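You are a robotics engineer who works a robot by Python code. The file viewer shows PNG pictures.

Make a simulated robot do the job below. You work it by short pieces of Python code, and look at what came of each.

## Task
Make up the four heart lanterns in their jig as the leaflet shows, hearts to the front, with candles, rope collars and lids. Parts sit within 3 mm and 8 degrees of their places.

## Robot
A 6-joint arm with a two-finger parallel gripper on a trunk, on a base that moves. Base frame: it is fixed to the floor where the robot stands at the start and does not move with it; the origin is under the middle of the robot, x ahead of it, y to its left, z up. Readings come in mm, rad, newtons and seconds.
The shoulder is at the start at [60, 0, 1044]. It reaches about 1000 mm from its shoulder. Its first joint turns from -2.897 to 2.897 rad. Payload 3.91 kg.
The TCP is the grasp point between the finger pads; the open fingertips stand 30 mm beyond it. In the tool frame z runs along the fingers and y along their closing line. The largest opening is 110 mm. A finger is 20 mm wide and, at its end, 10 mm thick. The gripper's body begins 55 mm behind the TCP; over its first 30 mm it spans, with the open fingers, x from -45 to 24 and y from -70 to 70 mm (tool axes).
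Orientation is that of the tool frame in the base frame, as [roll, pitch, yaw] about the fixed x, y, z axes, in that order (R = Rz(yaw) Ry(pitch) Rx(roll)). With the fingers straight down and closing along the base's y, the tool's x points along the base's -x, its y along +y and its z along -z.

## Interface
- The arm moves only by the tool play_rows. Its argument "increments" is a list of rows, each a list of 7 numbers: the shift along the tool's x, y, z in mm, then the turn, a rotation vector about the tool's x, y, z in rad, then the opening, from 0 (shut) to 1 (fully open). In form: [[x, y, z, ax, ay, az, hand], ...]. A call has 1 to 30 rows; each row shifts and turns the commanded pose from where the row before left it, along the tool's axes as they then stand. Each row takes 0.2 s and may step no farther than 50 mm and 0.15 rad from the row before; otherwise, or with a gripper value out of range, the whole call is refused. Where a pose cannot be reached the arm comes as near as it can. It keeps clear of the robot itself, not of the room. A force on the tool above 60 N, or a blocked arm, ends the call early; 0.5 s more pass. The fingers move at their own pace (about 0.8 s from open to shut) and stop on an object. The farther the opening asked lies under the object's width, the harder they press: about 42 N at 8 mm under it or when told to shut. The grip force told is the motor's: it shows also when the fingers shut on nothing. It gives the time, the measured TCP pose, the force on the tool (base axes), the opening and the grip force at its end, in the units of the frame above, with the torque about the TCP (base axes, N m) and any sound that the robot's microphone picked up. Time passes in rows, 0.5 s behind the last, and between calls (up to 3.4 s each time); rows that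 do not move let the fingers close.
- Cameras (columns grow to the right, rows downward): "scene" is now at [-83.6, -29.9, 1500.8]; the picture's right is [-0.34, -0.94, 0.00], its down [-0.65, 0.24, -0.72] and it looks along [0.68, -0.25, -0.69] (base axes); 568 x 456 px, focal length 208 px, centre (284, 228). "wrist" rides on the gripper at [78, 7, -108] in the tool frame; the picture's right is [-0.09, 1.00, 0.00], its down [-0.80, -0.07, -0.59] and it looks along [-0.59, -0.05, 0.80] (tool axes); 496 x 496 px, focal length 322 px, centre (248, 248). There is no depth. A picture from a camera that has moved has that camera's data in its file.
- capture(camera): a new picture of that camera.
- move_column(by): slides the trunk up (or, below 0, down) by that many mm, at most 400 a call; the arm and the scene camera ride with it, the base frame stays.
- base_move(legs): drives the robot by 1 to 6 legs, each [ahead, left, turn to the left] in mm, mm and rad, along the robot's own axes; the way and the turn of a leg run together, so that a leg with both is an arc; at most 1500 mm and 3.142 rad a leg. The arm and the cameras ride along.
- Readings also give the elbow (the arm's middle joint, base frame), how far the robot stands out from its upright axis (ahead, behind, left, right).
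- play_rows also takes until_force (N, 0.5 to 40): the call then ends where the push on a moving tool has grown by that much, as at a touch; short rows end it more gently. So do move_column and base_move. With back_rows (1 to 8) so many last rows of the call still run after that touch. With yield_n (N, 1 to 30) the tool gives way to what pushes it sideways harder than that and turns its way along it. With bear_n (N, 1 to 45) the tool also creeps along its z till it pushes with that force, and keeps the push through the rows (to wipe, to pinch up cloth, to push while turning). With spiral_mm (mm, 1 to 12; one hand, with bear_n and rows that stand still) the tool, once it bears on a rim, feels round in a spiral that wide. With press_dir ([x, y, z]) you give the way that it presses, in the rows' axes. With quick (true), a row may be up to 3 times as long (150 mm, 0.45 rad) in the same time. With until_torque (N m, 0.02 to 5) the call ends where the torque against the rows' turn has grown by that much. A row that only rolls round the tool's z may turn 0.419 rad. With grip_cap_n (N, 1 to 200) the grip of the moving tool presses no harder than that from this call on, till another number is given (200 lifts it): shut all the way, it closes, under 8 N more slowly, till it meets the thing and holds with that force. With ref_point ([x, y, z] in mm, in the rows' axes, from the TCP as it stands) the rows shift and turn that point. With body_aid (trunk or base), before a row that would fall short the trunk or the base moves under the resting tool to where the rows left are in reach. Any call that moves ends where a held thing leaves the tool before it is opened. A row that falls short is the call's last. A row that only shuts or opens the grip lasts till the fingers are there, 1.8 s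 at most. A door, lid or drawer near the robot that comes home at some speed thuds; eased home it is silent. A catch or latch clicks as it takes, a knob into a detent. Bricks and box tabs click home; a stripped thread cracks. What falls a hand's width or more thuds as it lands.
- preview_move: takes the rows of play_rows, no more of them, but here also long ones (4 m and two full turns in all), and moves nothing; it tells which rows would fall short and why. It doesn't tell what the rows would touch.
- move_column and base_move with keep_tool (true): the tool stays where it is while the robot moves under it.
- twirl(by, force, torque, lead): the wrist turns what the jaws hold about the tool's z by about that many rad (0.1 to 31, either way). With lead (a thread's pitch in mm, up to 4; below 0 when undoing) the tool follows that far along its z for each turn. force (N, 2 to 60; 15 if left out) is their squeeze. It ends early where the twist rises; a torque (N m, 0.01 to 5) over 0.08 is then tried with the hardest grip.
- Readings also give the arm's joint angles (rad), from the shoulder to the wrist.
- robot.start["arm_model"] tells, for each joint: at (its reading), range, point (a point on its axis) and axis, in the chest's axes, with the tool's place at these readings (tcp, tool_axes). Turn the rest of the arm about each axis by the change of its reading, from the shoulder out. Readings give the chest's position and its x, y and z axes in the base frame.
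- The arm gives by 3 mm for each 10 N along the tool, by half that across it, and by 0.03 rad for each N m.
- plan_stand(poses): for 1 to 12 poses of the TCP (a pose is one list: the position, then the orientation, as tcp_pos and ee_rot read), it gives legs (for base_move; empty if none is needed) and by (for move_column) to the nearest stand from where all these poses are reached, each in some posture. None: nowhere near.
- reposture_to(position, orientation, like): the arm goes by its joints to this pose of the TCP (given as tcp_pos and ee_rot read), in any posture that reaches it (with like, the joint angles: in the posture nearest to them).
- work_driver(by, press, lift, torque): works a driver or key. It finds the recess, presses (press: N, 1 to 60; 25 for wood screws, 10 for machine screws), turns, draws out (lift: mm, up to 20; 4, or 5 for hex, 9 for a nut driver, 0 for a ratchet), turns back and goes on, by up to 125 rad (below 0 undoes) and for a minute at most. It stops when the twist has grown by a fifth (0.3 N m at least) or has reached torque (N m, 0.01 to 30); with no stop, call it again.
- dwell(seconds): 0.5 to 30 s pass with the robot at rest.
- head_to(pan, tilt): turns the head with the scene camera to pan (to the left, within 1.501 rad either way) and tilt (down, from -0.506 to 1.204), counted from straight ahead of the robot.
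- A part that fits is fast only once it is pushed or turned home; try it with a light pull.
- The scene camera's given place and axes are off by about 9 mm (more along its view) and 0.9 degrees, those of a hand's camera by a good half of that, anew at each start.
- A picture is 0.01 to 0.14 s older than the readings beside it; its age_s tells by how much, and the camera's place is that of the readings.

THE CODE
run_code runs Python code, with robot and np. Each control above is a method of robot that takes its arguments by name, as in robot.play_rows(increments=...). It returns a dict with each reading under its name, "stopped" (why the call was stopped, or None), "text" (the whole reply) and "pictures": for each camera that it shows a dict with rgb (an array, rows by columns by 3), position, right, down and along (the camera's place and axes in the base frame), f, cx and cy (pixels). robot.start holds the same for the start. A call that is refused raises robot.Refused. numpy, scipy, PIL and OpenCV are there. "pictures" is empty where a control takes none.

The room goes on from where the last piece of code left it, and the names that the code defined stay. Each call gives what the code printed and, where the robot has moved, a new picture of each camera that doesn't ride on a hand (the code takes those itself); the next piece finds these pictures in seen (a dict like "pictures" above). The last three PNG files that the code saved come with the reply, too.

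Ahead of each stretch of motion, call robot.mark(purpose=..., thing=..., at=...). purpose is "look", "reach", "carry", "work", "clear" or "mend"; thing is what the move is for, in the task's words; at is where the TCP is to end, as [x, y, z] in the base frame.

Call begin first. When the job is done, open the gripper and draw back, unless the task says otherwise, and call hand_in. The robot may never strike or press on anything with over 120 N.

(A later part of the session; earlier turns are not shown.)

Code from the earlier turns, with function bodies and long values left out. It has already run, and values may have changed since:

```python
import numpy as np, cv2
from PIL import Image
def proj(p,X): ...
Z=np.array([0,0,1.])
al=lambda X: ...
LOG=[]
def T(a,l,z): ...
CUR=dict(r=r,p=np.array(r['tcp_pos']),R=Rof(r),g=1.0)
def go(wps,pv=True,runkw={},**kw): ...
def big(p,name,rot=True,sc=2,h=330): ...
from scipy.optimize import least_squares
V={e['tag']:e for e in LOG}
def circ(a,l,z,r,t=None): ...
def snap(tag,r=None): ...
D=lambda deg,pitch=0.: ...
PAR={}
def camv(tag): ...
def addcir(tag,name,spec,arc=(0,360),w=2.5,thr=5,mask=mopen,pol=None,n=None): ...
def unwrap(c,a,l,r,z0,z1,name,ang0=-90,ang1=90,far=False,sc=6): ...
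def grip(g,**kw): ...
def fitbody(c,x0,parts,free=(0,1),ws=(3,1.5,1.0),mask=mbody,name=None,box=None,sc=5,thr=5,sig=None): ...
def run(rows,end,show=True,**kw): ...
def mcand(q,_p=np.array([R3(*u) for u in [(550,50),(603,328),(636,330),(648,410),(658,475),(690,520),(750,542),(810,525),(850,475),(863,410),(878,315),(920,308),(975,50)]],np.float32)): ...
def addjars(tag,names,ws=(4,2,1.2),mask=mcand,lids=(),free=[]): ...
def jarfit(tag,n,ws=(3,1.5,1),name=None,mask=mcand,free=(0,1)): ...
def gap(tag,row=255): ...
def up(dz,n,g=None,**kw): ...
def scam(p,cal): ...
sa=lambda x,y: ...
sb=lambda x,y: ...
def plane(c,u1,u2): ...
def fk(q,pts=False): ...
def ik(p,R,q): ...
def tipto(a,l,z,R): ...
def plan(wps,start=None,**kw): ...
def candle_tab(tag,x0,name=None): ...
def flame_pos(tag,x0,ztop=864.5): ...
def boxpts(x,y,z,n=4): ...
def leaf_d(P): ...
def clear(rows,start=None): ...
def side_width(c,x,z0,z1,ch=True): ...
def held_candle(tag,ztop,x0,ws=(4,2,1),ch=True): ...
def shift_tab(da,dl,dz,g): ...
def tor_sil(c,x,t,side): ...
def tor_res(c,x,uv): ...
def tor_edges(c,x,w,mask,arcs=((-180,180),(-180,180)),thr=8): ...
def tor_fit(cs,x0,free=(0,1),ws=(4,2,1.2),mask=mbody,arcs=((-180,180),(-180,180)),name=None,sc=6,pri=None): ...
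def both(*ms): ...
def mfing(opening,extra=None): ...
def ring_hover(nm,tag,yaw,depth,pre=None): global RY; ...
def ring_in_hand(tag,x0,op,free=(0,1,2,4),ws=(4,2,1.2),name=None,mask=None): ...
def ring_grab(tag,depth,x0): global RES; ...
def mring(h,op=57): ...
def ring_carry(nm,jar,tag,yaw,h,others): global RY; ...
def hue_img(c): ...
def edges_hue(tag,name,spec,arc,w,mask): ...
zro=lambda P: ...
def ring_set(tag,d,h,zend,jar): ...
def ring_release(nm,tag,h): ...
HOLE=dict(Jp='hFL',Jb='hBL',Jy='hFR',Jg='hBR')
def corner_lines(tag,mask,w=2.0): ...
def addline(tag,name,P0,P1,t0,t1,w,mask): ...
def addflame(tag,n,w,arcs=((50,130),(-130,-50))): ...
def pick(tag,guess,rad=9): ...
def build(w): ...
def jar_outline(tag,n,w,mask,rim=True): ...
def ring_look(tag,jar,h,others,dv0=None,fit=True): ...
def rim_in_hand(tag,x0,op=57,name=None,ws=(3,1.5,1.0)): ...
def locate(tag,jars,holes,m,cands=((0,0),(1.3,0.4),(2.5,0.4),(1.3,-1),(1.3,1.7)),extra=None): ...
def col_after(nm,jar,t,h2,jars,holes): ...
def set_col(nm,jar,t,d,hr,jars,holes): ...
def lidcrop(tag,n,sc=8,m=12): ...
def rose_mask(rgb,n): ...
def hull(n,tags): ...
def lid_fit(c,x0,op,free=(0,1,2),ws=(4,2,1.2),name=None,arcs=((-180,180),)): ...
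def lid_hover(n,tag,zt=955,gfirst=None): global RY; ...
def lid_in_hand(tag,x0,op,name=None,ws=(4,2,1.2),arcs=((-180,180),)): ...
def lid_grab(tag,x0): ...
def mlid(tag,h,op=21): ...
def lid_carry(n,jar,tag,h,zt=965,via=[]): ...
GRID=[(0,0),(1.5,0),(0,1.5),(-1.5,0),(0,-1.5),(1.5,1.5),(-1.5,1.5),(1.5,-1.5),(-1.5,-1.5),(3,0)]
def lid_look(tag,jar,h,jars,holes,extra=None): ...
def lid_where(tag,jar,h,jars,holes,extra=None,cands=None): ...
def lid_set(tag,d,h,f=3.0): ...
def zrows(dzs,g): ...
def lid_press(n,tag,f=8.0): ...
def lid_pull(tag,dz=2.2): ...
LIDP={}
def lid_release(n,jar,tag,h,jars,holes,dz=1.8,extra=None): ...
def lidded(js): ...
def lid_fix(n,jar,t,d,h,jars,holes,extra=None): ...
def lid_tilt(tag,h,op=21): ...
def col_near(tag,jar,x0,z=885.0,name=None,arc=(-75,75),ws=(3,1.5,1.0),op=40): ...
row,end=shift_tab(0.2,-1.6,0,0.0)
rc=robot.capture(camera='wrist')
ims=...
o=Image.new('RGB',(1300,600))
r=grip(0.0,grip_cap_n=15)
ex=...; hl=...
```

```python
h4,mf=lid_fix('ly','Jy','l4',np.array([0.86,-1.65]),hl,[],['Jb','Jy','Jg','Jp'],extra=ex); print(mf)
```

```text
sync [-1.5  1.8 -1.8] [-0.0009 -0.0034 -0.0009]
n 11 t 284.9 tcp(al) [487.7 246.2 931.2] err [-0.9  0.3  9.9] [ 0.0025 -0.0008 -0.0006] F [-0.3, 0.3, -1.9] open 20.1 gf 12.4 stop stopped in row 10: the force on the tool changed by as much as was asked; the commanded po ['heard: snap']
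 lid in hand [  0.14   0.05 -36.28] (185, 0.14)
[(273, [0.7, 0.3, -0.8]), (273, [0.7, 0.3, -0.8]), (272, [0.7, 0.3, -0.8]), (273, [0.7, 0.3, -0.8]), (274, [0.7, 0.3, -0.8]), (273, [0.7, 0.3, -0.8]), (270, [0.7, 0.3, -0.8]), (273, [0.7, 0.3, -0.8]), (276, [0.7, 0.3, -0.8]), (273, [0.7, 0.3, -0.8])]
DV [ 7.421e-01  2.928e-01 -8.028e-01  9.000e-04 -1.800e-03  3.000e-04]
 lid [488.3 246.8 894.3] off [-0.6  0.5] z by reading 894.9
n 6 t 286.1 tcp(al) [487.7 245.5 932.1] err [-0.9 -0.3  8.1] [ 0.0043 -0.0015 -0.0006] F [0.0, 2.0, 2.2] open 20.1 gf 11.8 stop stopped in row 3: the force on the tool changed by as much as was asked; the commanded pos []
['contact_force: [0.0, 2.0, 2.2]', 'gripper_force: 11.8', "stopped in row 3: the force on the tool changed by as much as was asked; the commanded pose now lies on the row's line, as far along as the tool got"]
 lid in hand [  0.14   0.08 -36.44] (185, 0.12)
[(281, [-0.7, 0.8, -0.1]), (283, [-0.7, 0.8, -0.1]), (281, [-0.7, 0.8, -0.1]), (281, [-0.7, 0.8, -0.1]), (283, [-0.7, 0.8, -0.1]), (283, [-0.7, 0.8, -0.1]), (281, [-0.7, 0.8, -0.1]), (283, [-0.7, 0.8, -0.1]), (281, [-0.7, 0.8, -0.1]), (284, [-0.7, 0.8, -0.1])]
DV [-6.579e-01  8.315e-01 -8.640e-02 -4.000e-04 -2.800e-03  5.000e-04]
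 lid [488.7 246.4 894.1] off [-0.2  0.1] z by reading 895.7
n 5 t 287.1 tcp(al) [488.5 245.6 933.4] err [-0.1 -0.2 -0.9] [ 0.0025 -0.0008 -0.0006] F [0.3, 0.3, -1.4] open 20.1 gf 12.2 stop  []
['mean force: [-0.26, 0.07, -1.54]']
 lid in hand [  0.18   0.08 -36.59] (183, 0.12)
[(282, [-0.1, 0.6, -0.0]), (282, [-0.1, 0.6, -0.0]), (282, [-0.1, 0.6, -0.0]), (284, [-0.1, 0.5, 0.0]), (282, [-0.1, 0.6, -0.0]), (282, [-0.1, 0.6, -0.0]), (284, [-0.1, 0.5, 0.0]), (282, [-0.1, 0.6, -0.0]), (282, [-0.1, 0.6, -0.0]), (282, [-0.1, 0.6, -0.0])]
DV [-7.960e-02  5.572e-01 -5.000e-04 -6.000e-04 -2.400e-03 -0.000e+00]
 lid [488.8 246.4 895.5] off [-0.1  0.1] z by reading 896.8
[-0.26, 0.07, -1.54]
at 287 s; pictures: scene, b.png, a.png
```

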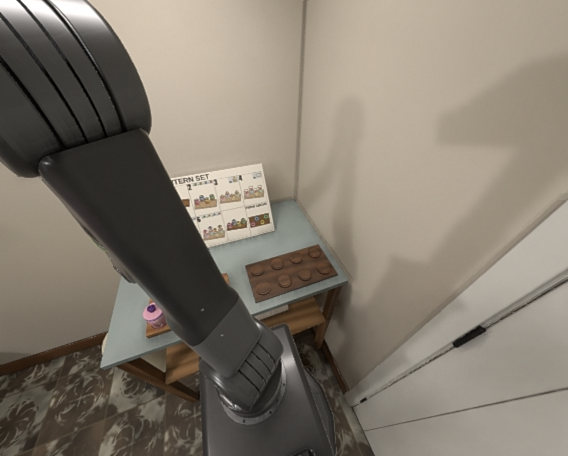

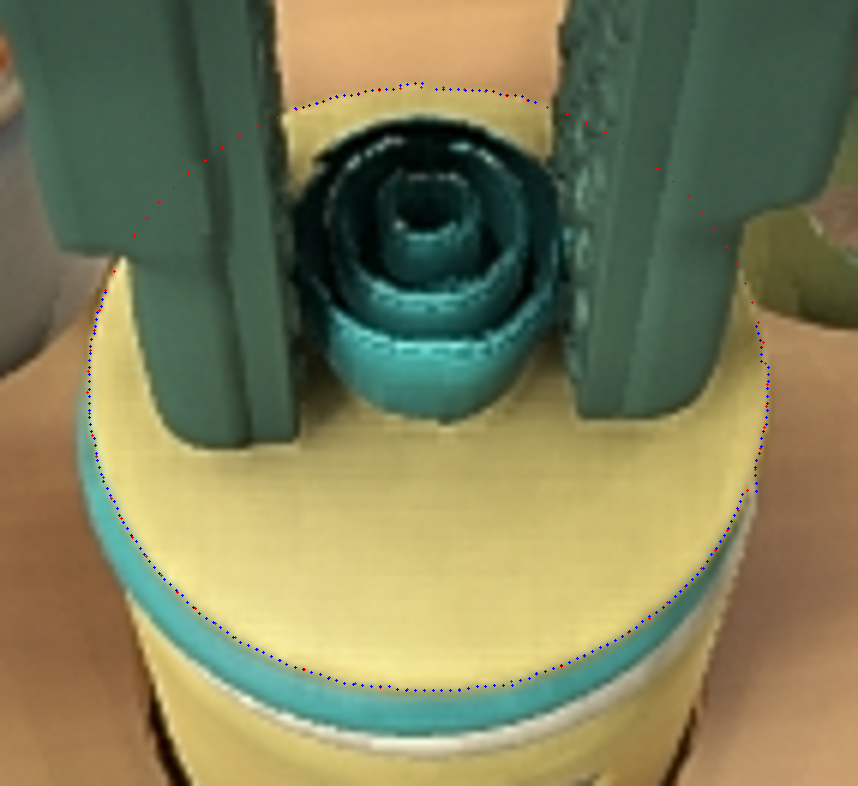

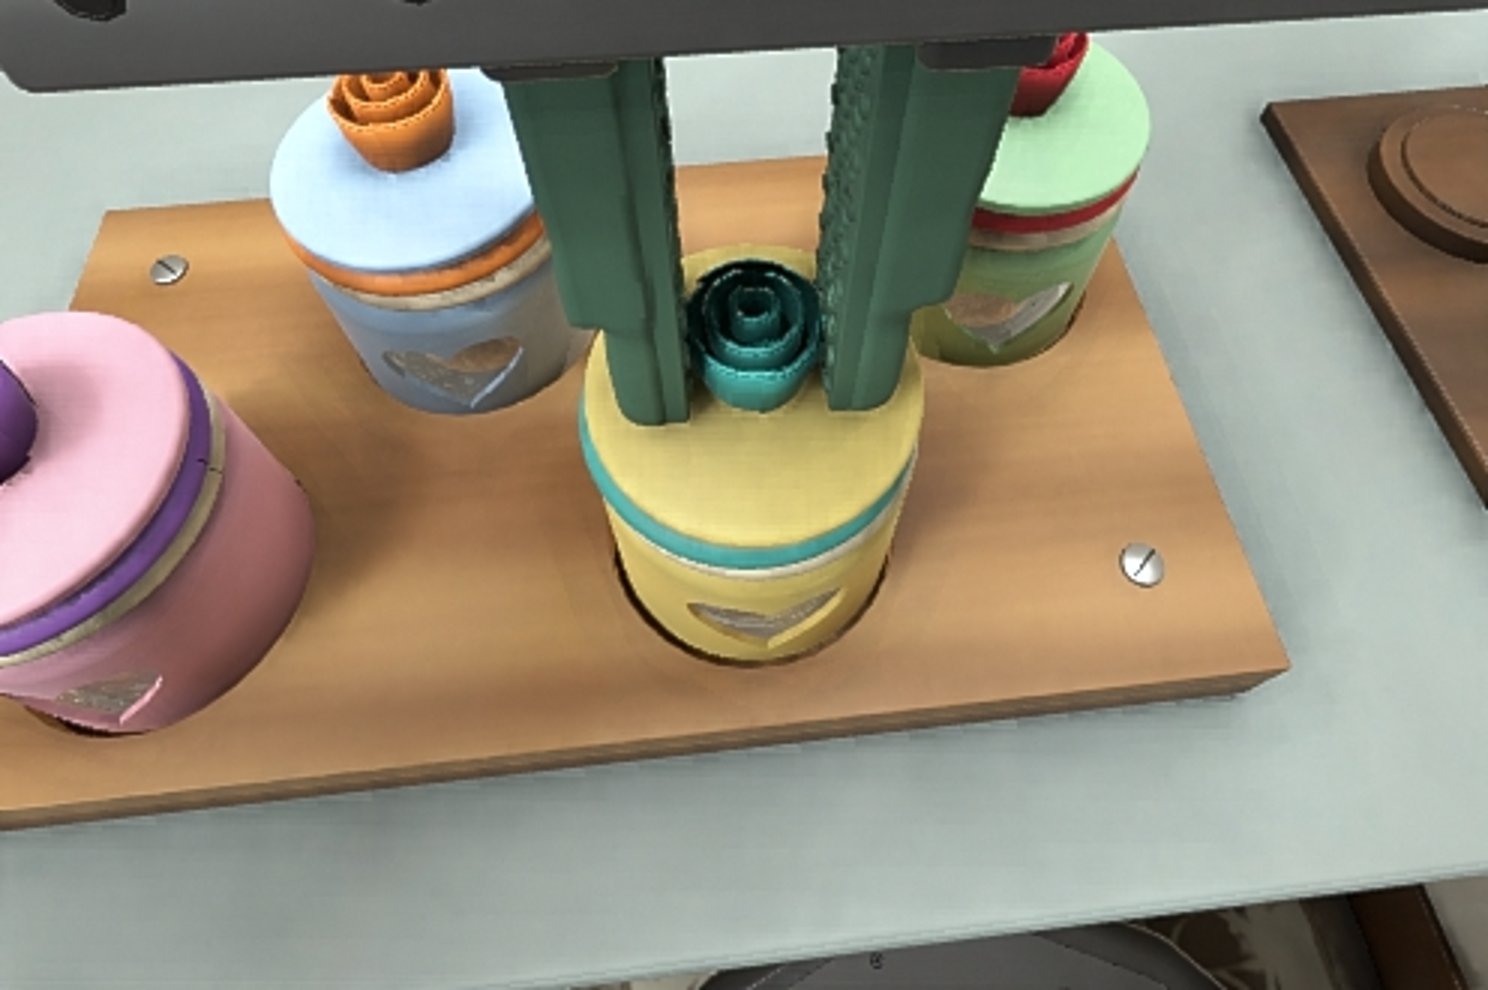

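```python
X=lid_release('ly','Jy','l4e',h4,[],['Jb','Jy','Jg','Jp'],dz=1.9,extra=ex)
print(lid_tilt('l4e',h4,40))
print('teal',col_near('l4e','Jy',LIDP['Jy'][:2]+[0,1.3],name='a.png',ws=(1.5,1.0),arc=(-90,60)))
```

```text
n 3 t 288.2 tcp(al) [490.2 245.8 931.7] err [ 1.6 -0.1 -0.7] [ 0.0087 -0.0041 -0.0016] F [1.1, 0.7, 0.8] open 39.8 gf 0.0 stop  []
 lid in hand [ -1.34   0.76 -37.65] (182, 0.19)
[(238, [-0.8, 0.9, -0.6]), (240, [-0.8, 0.9, -0.6]), (237, [-0.8, 0.9, -0.6]), (237, [-0.8, 0.9, -0.6]), (240, [-0.8, 0.9, -0.6]), (242, [-0.8, 0.9, -0.6]), (237, [-0.8, 0.9, -0.6]), (240, [-0.8, 0.9, -0.6]), (242, [-0.8, 0.9, -0.6]), (41, [2.8, 0.1, -0.9])]
DV [-0.832   0.8642 -0.5743 -0.0016 -0.0019 -0.    ]
 lid [488.2 246.8 893.8] off jar [-0.7  0.5] off hole [0.2 0.3]
sync [ 0.8  0.  -0.9] [ 0.0053 -0.0051 -0.0007]
(array([  1.863,  -0.995, -42.593,   0.09 ,  -0.142]), 0.09)
teal (array([488.7, 247.6, 885. ]), array([0.5, 0.8]), (45, 0.06))
at 288 s; pictures: scene, b.png, c.png, a.png
```

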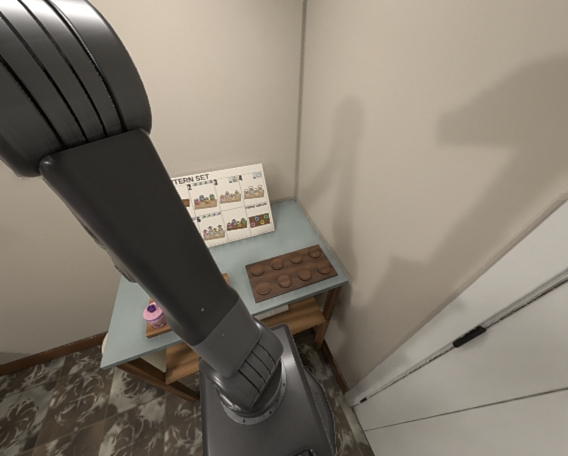

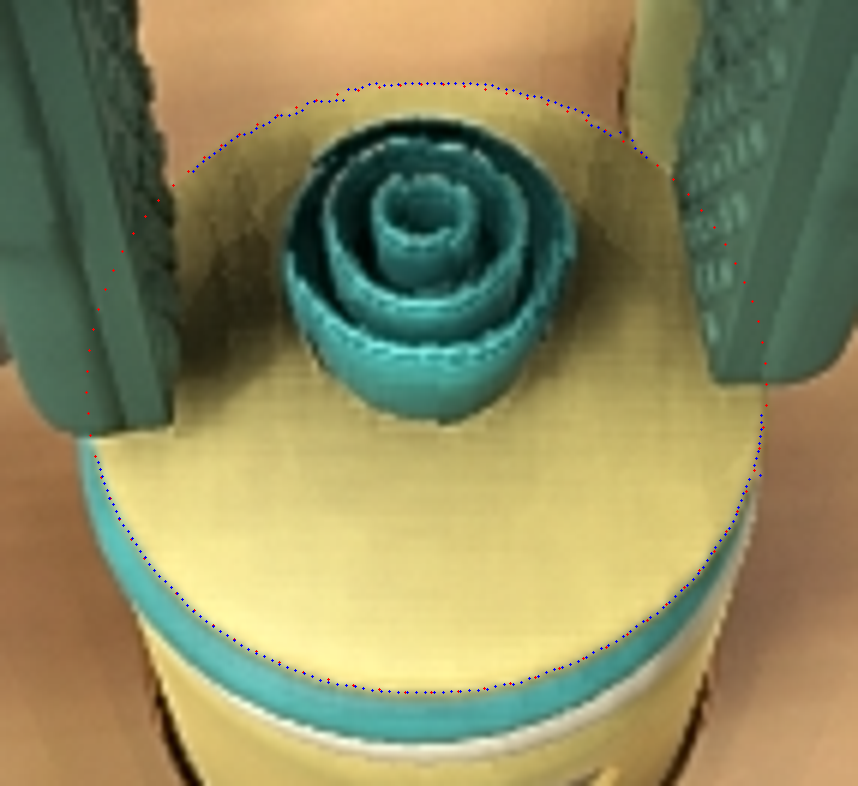

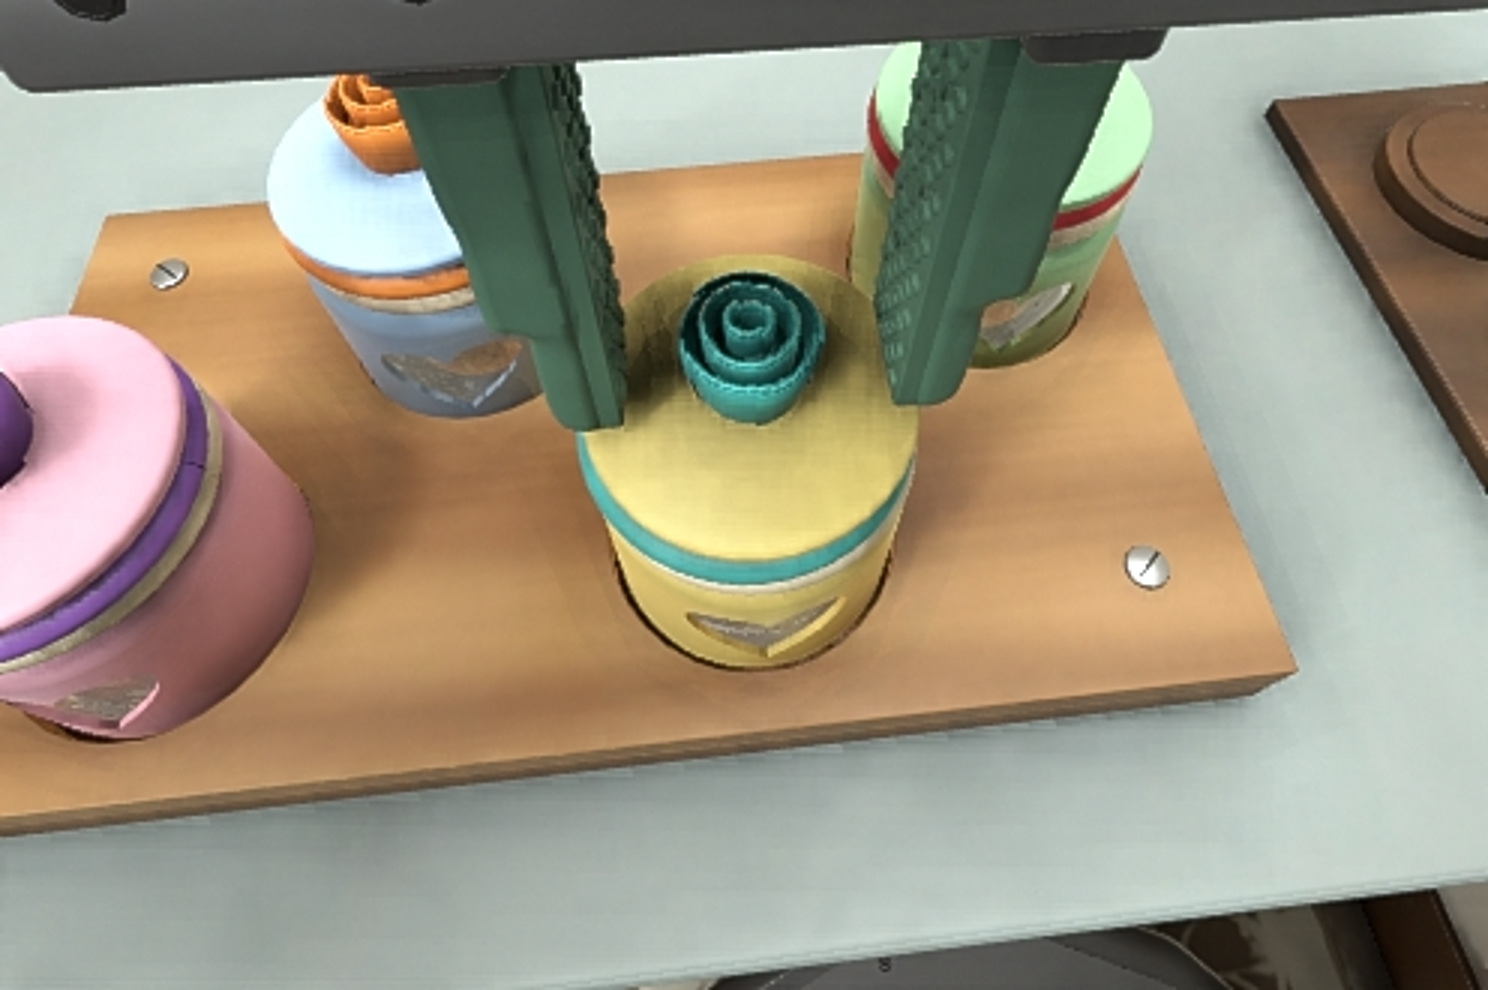

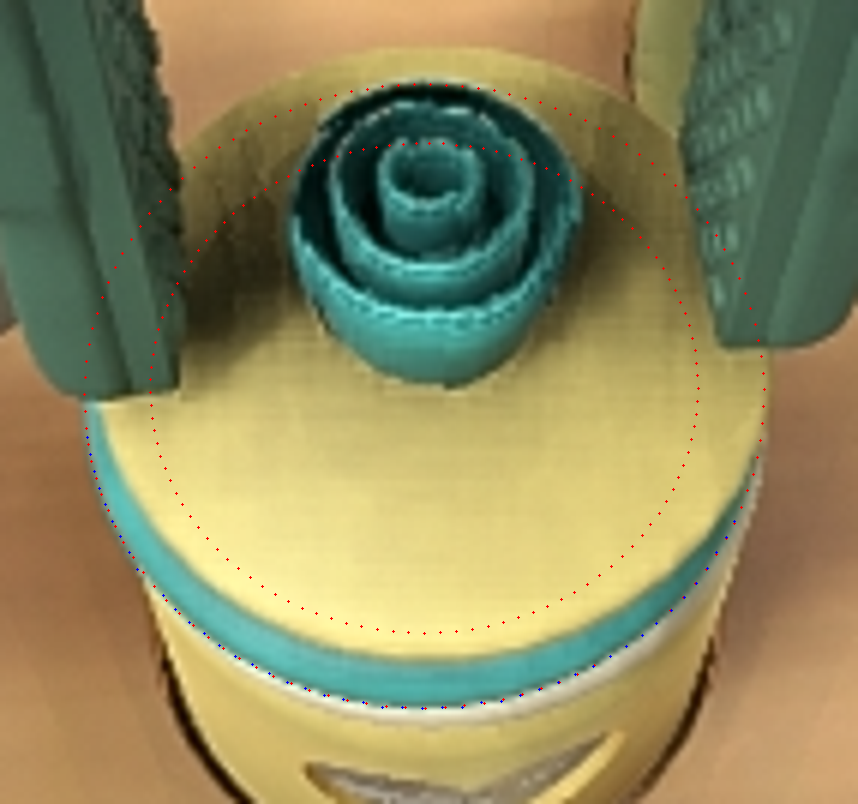

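```python
tp=T(446,277,1005)
robot.mark(purpose='clear',thing='heart lanterns',at=list(map(float,tp)))
r=go([(CUR['p']*[1,1,0]+975*Z,None,None),(tp,D(0),1.0)],rad=20,v1=6)
r=grip(1.0) if r['opening']<105 else r
p=snap('fin'); big(p,'a.png',sc=3)
```

```text
n 5 t 289.8 tcp(al) [ 445.5  275.6 1005.6] err [-0.5 -1.4  0.6] [-0.0014 -0.0059 -0.0006] F [0.4, -0.3, -0.3] open 109.9 gf 0.1 stop  []
at 290 s; pictures: scene, a.png
```

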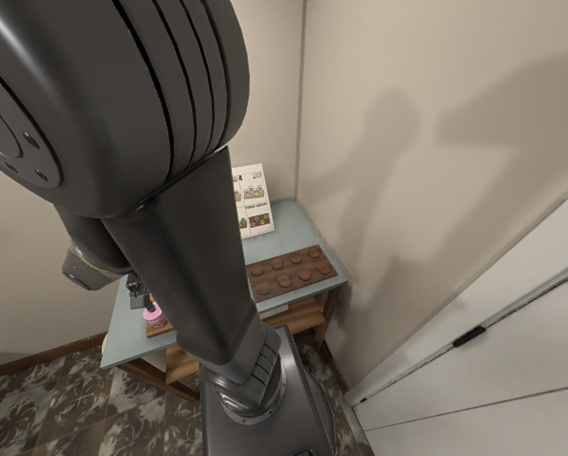

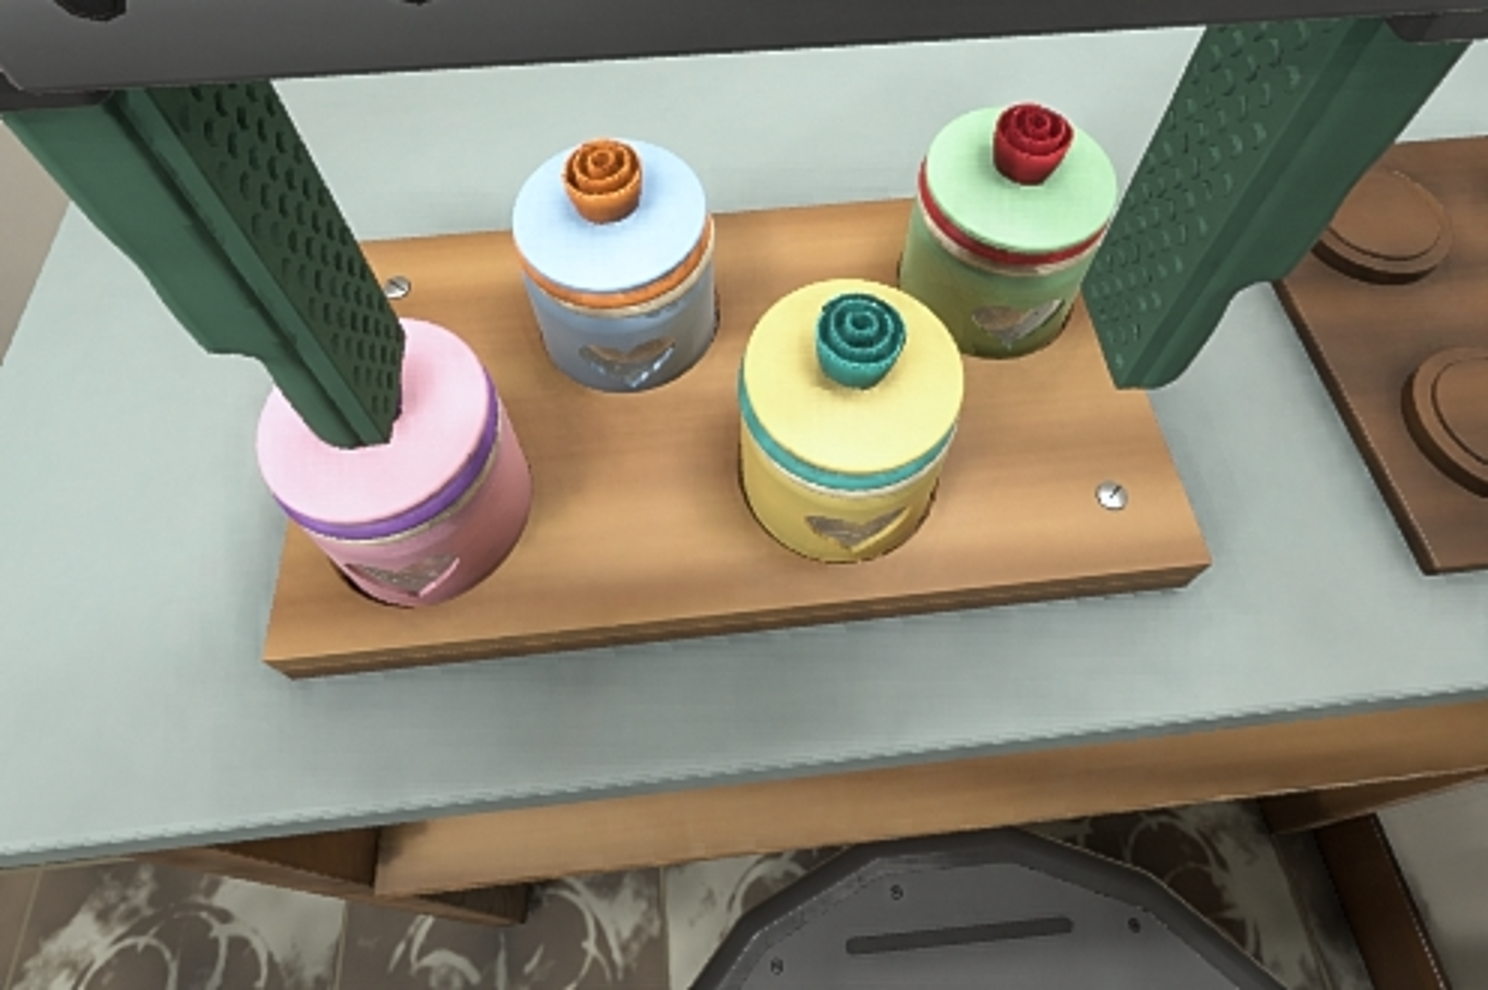

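```python
m110=mfing(110)
def ex_fin(tag,w):
    for j in LIDP: addcir(tag,'lid'+j,tuple(map(float,LIDP[j]))+(27.5,),arc=(70,290),w=w,mask=m110)
locate('fin',[],['Jb','Jy','Jg','Jp'],m110,cands=GRID,extra=ex_fin)
c=camv('fin')
for j in ('Jp','Jb','Jy','Jg'):
    f=fitbody(c,LIDP[j],[(0,27.5,(-180,180))],free=(0,1),ws=(1.5,1.0),mask=m110); H=np.array([PAR[HOLE[j]+'_a'],PAR[HOLE[j]+'_l']])
    print(j,'lid',f[0][:3].round(1),'off hole',(f[0][:2]-H).round(1),f[1:])
# collars from several views
def col_multi(j,tags,z0,x0,arc=(-70,70),free=(0,1,2)):
    cs=[camv(t) for t in tags]; x=np.array([*x0,z0,26,2.75]); L_=LIDP[j]; free=list(free)
    for w in (1.5,1.0,0.8):
        obs=[]
        for t,c in zip(tags,cs):
            poly=cv2.convexHull(proj(c,np.concatenate([circ(*L_,27.5),circ(L_[0],L_[1],L_[2]-2,27.5)])).astype(np.float32)); op=V[t]['r']['opening']+1
            mf=mfing(op) if op>30 else mlid(t,(0.3,0,-36.5))
            m=lambda q: mf(q) or cv2.pointPolygonTest(poly,(float(q[0]),float(q[1])),True)>-1.5
            uv=tor_edges(c,x,w,m,(arc,None))
            if len(uv)>3: obs.append((c,uv))
        def f(y):
            xx=x.copy(); xx[free]=y; return np.concatenate([tor_res(c,xx,uv) for c,uv in obs])
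        s=least_squares(f,x[free],loss='cauchy',f_scale=0.3); x[free]=s.x
    H=np.array([PAR[HOLE[j]+'_a'],PAR[HOLE[j]+'_l']])
    print(j,'collar',x[:3].round(1),'off lid',(x[:2]-L_[:2]).round(1),'off hole',(x[:2]-H).round(1),len(s.fun),round(float(np.median(abs(s.fun))),2)); return x
xr=col_multi('Jg',['l3e','l4b','l4c','l4e','fin'],885,(551.3,188.1))
xo=col_multi('Jb',['l2e','l3e','l4c','l4e','fin'],885,(546.8,308.2))
xt=col_multi('Jy',['l4e','fin'],885,(488.7,247.6))
xp=col_multi('Jp',['l1e','l2e','l4c','l4e','fin'],885,(486.4,365.7))
Image.fromarray(V['fin']['p']['rgb'][190:305,110:210]).resize((900,1035),Image.BICUBIC).rotate(180).save('a.png')
Image.fromarray(V['l4c']['p']['rgb'][205:320,100:200]).resize((900,1035),Image.BICUBIC).rotate(180).save('b.png')
```

```text
[(391, [-0.8, 1.3, -0.9]), (390, [-0.8, 1.3, -0.9]), (391, [-0.8, 1.3, -0.9]), (391, [-0.8, 1.3, -0.9]), (391, [-0.8, 1.3, -0.9]), (391, [-0.8, 1.3, -0.9]), (391, [-0.8, 1.3, -0.9]), (391, [-0.8, 1.3, -0.9]), (391, [-0.8, 1.3, -0.9]), (391, [-0.9, 1.3, -0.9])]
DV [-8.3750e-01  1.2649e+00 -8.8030e-01  1.5000e-03 -1.5000e-03  9.0000e-04]
Jp lid [485.6 365.9 893.5] off hole [-0.3 -0.8] (123, 0.11)
Jb lid [545.5 308.5 893.5] off hole [-1.4  0.8] (149, 0.14)
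Jy lid [488.1 247.  893.8] off hole [0.2 0.4] (173, 0.21)
Jg lid [549.  188.2 893.7] off hole [-0.2  0.6] (109, 0.22)
Jg collar [551.3 187.9 885.6] off lid [ 1.7 -0.2] off hole [2.1 0.3] 140 0.18
Jb collar [546.7 308.3 885.2] off lid [ 0.9 -0.1] off hole [-0.2  0.6] 166 0.14
Jy collar [488.7 247.5 884.9] off lid [0.5 0.7] off hole [0.8 1. ] 89 0.09
Jp collar [486.  366.  885.3] off lid [ 0.1 -0.1] off hole [ 0.1 -0.6] 157 0.16
at 290 s; pictures: a.png, b.png
```

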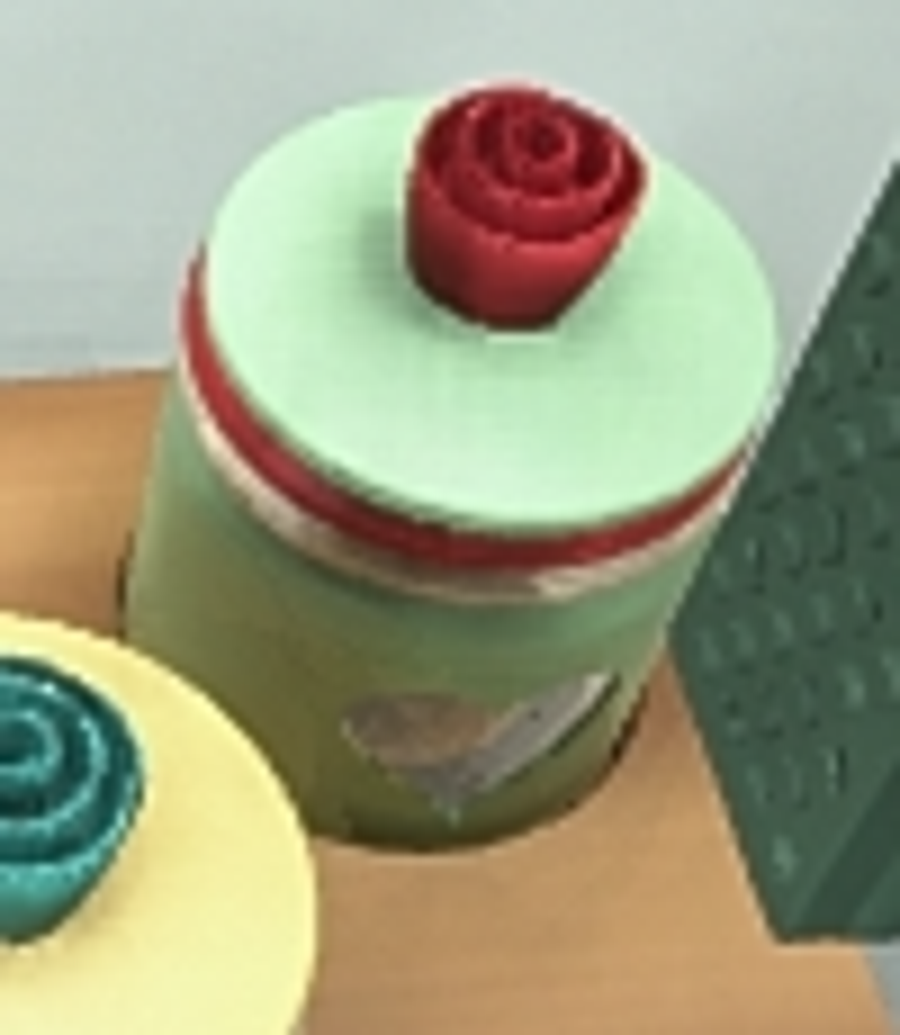

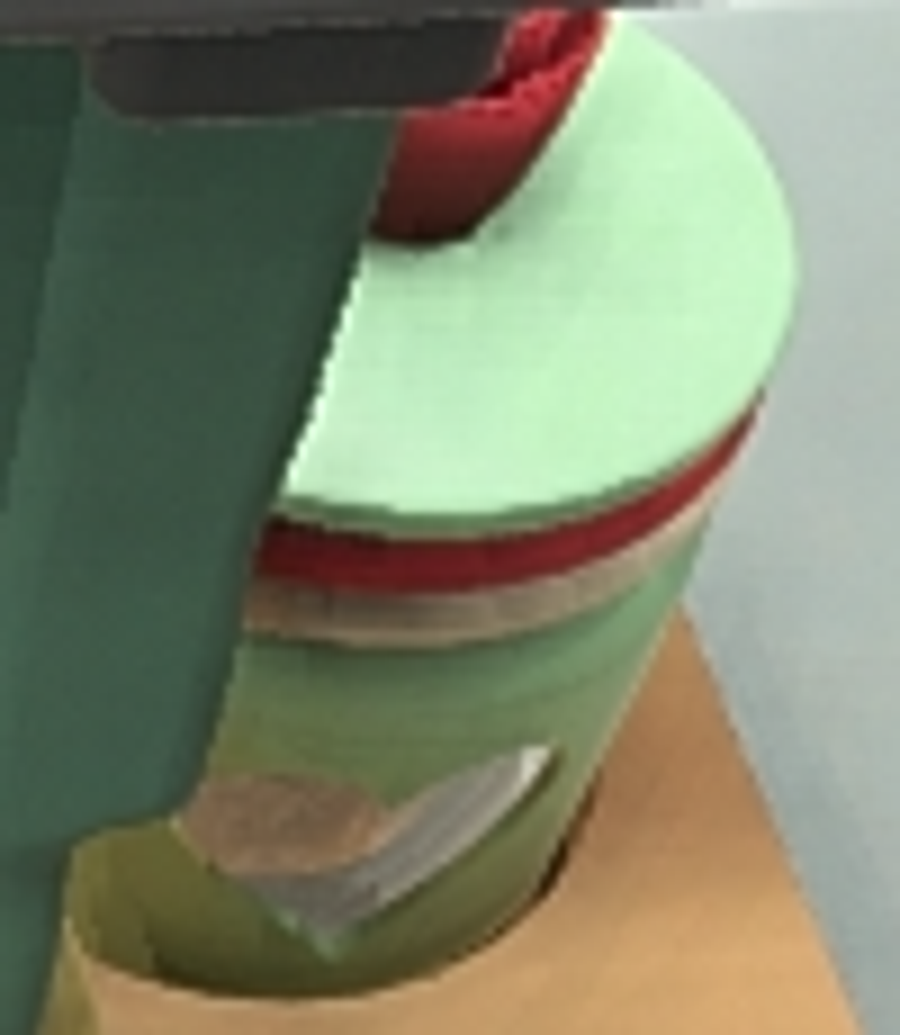

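```python
rows_=[]
for j,t in (('Jp','l1e'),('Jb','l4c'),('Jy','l4e'),('Jg','l3e')):
    rows_.append(unwrap(camv(t),LIDP[j][0],LIDP[j][1],28.4,838,872,None,-50,50))
Image.fromarray(np.vstack([np.hstack(rows_[:2]),np.hstack(rows_[2:])])).save('a.png')
rows_=[unwrap(camv('fin'),LIDP[j][0],LIDP[j][1],28.4,838,872,None,-50,50) for j in ('Jp','Jb','Jy','Jg')]
Image.fromarray(np.vstack([np.hstack(rows_[:2]),np.hstack(rows_[2:])])).save('b.png')
print([ (e['tag'],al(e['tcp']).round().tolist()) for e in LOG[:8]])
```

```text
[('w0', [267.0, 416.0, 1137.0]), ('w1', [562.0, 435.0, 1136.0]), ('w2', [653.0, 114.0, 1054.0]), ('g1', [703.0, 384.0, 967.0]), ('g2', [775.0, 437.0, 868.0]), ('g3', [775.0, 437.0, 867.0]), ('g4', [548.0, 189.0, 901.0]), ('g5', [546.0, 188.0, 878.0])]
at 290 s; pictures: a.png, b.png
```

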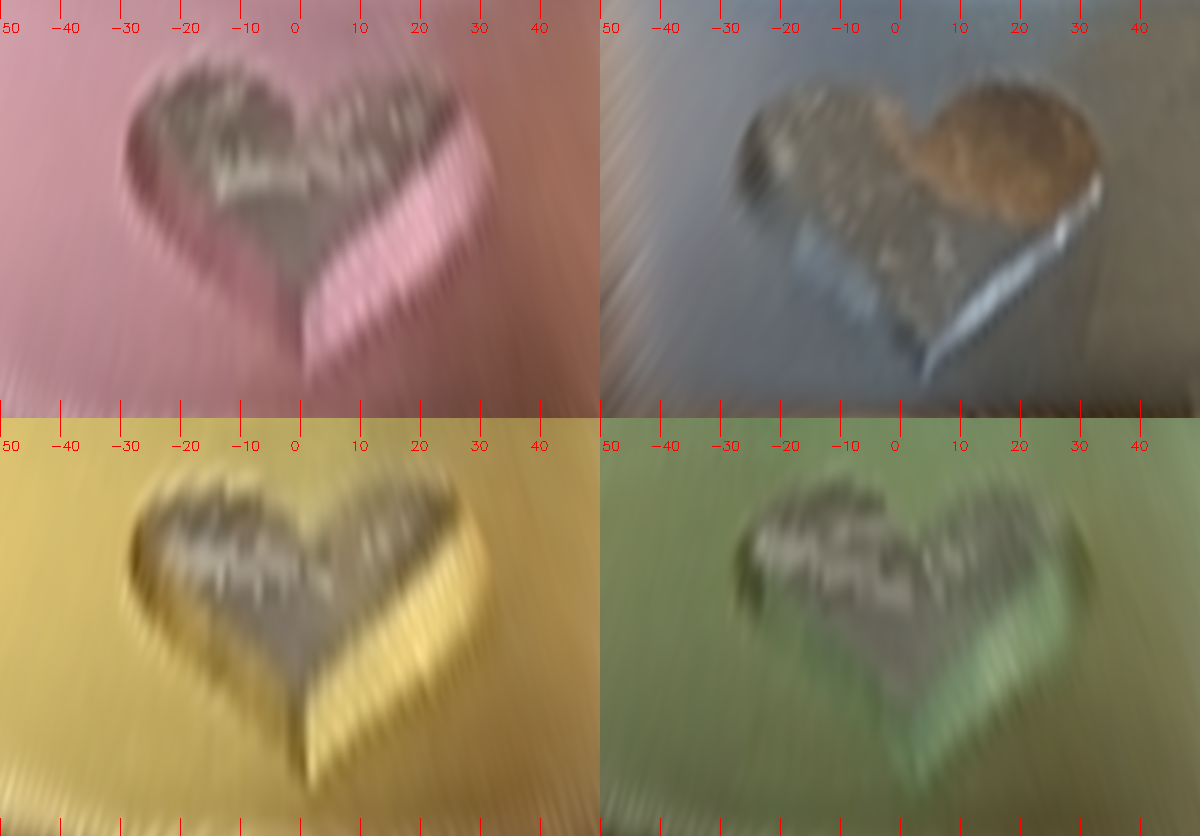

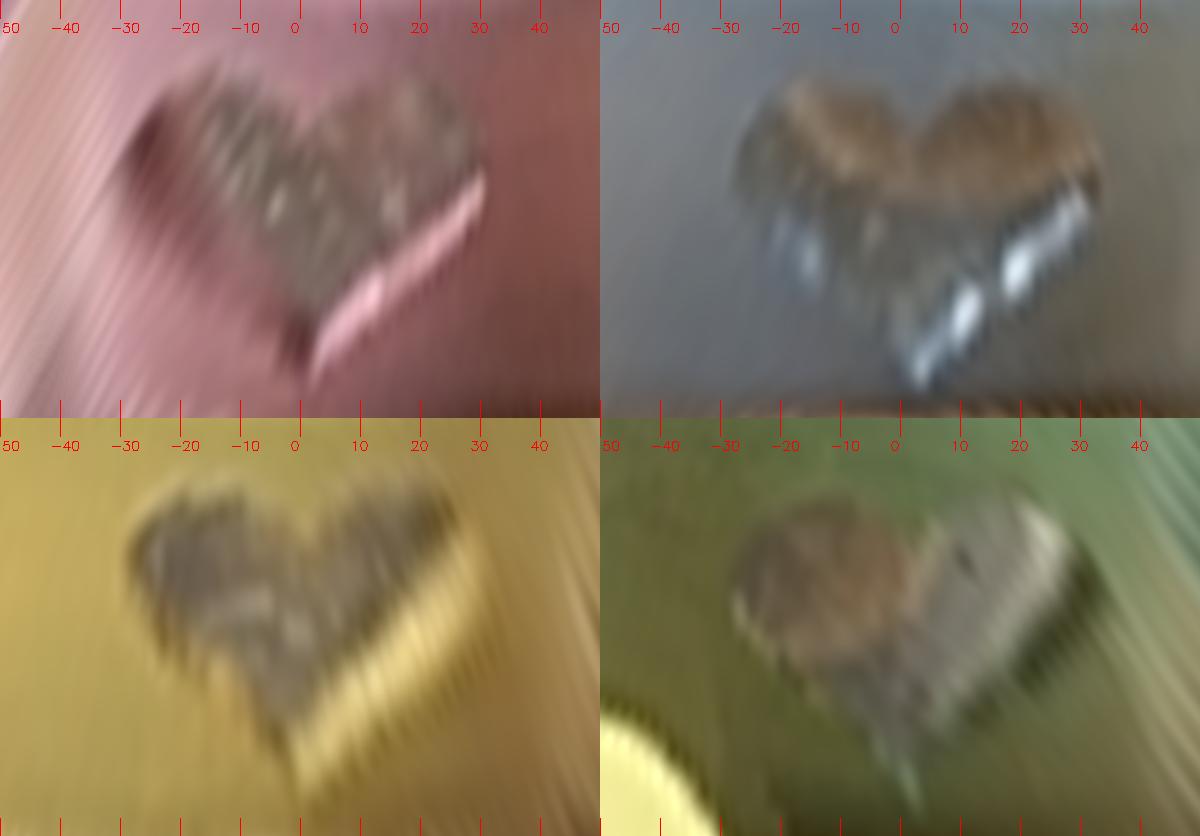

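```python
Image.fromarray(V['w2']['p']['rgb']).resize((1488,1488),Image.LANCZOS).rotate(180).save('a.png')
```

```text
at 290 s; pictures: a.png
```

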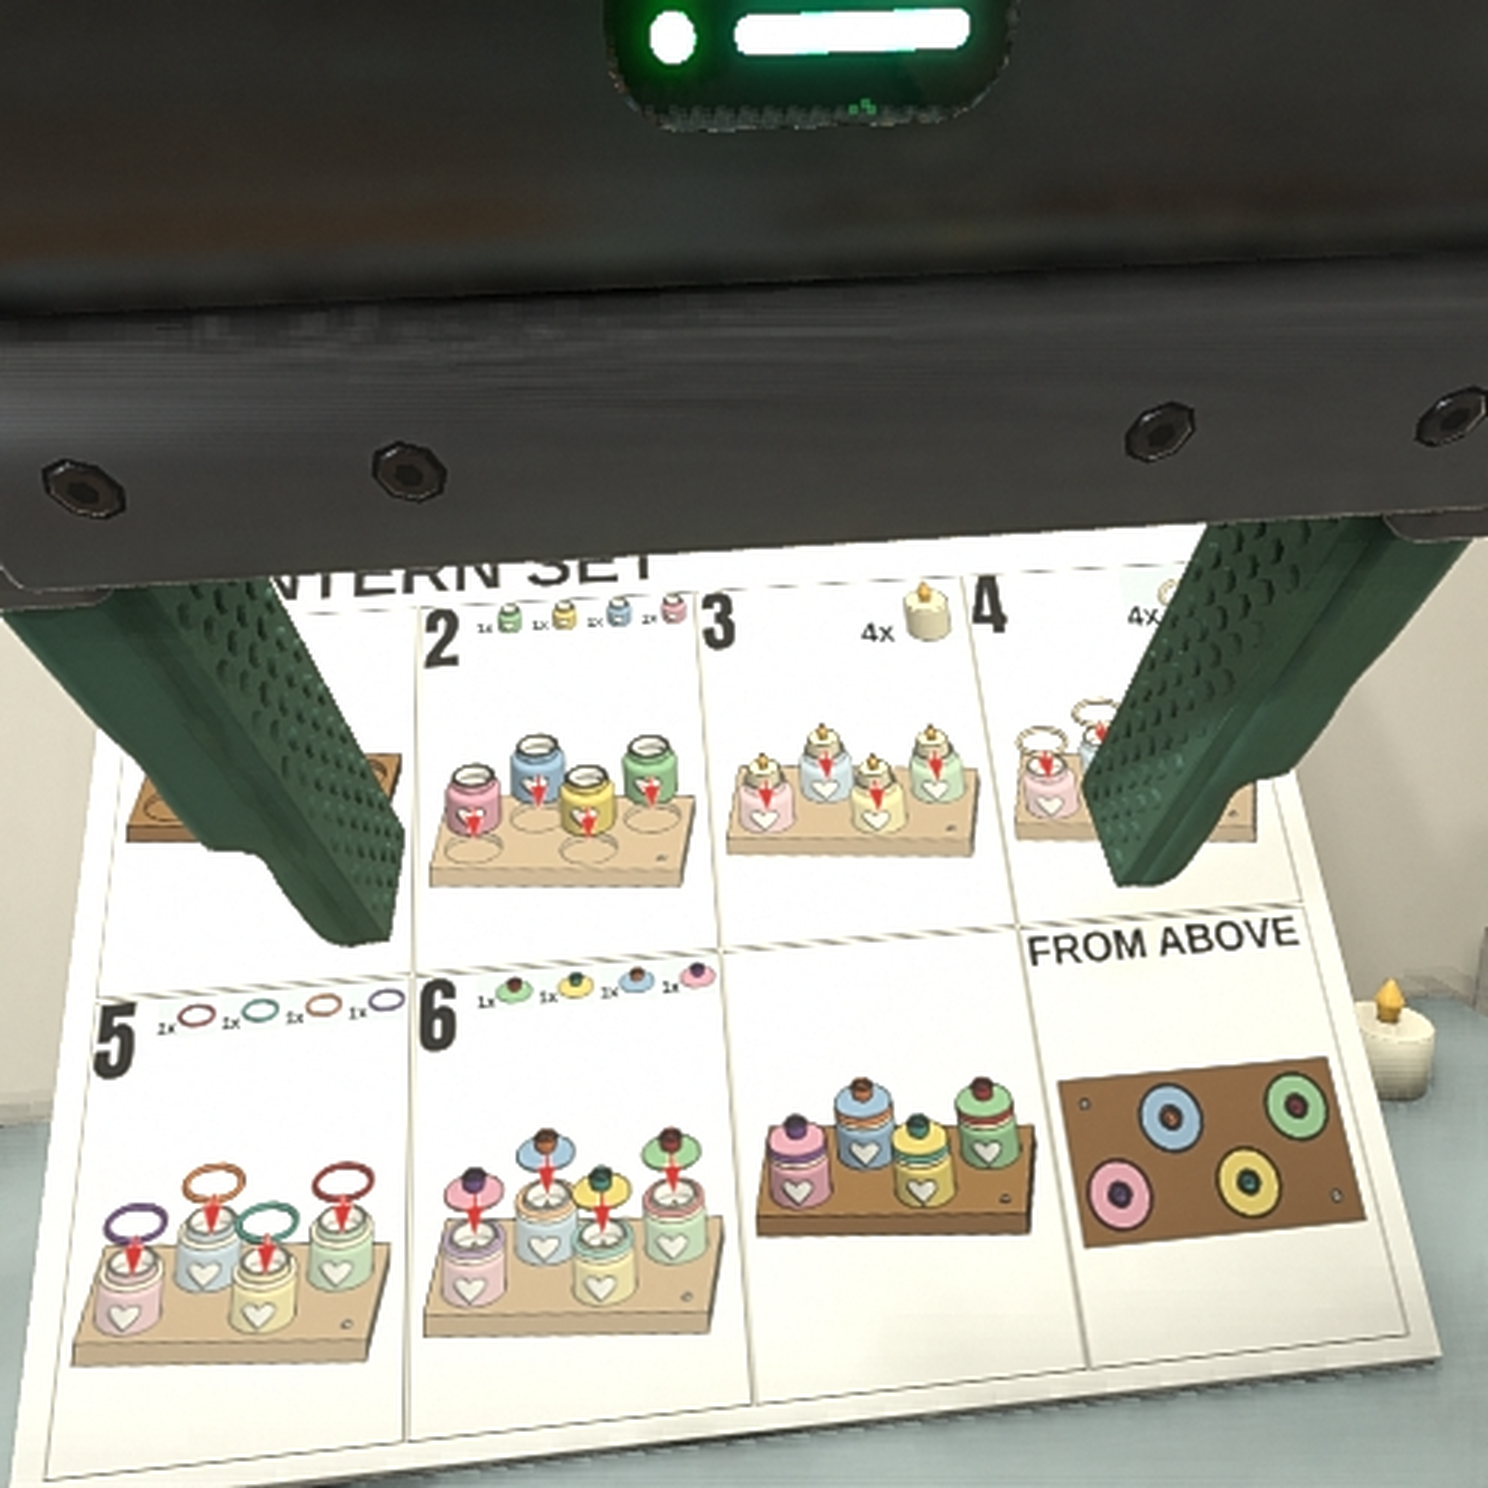

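Request:
hand_in()

```text
Handed in.
```

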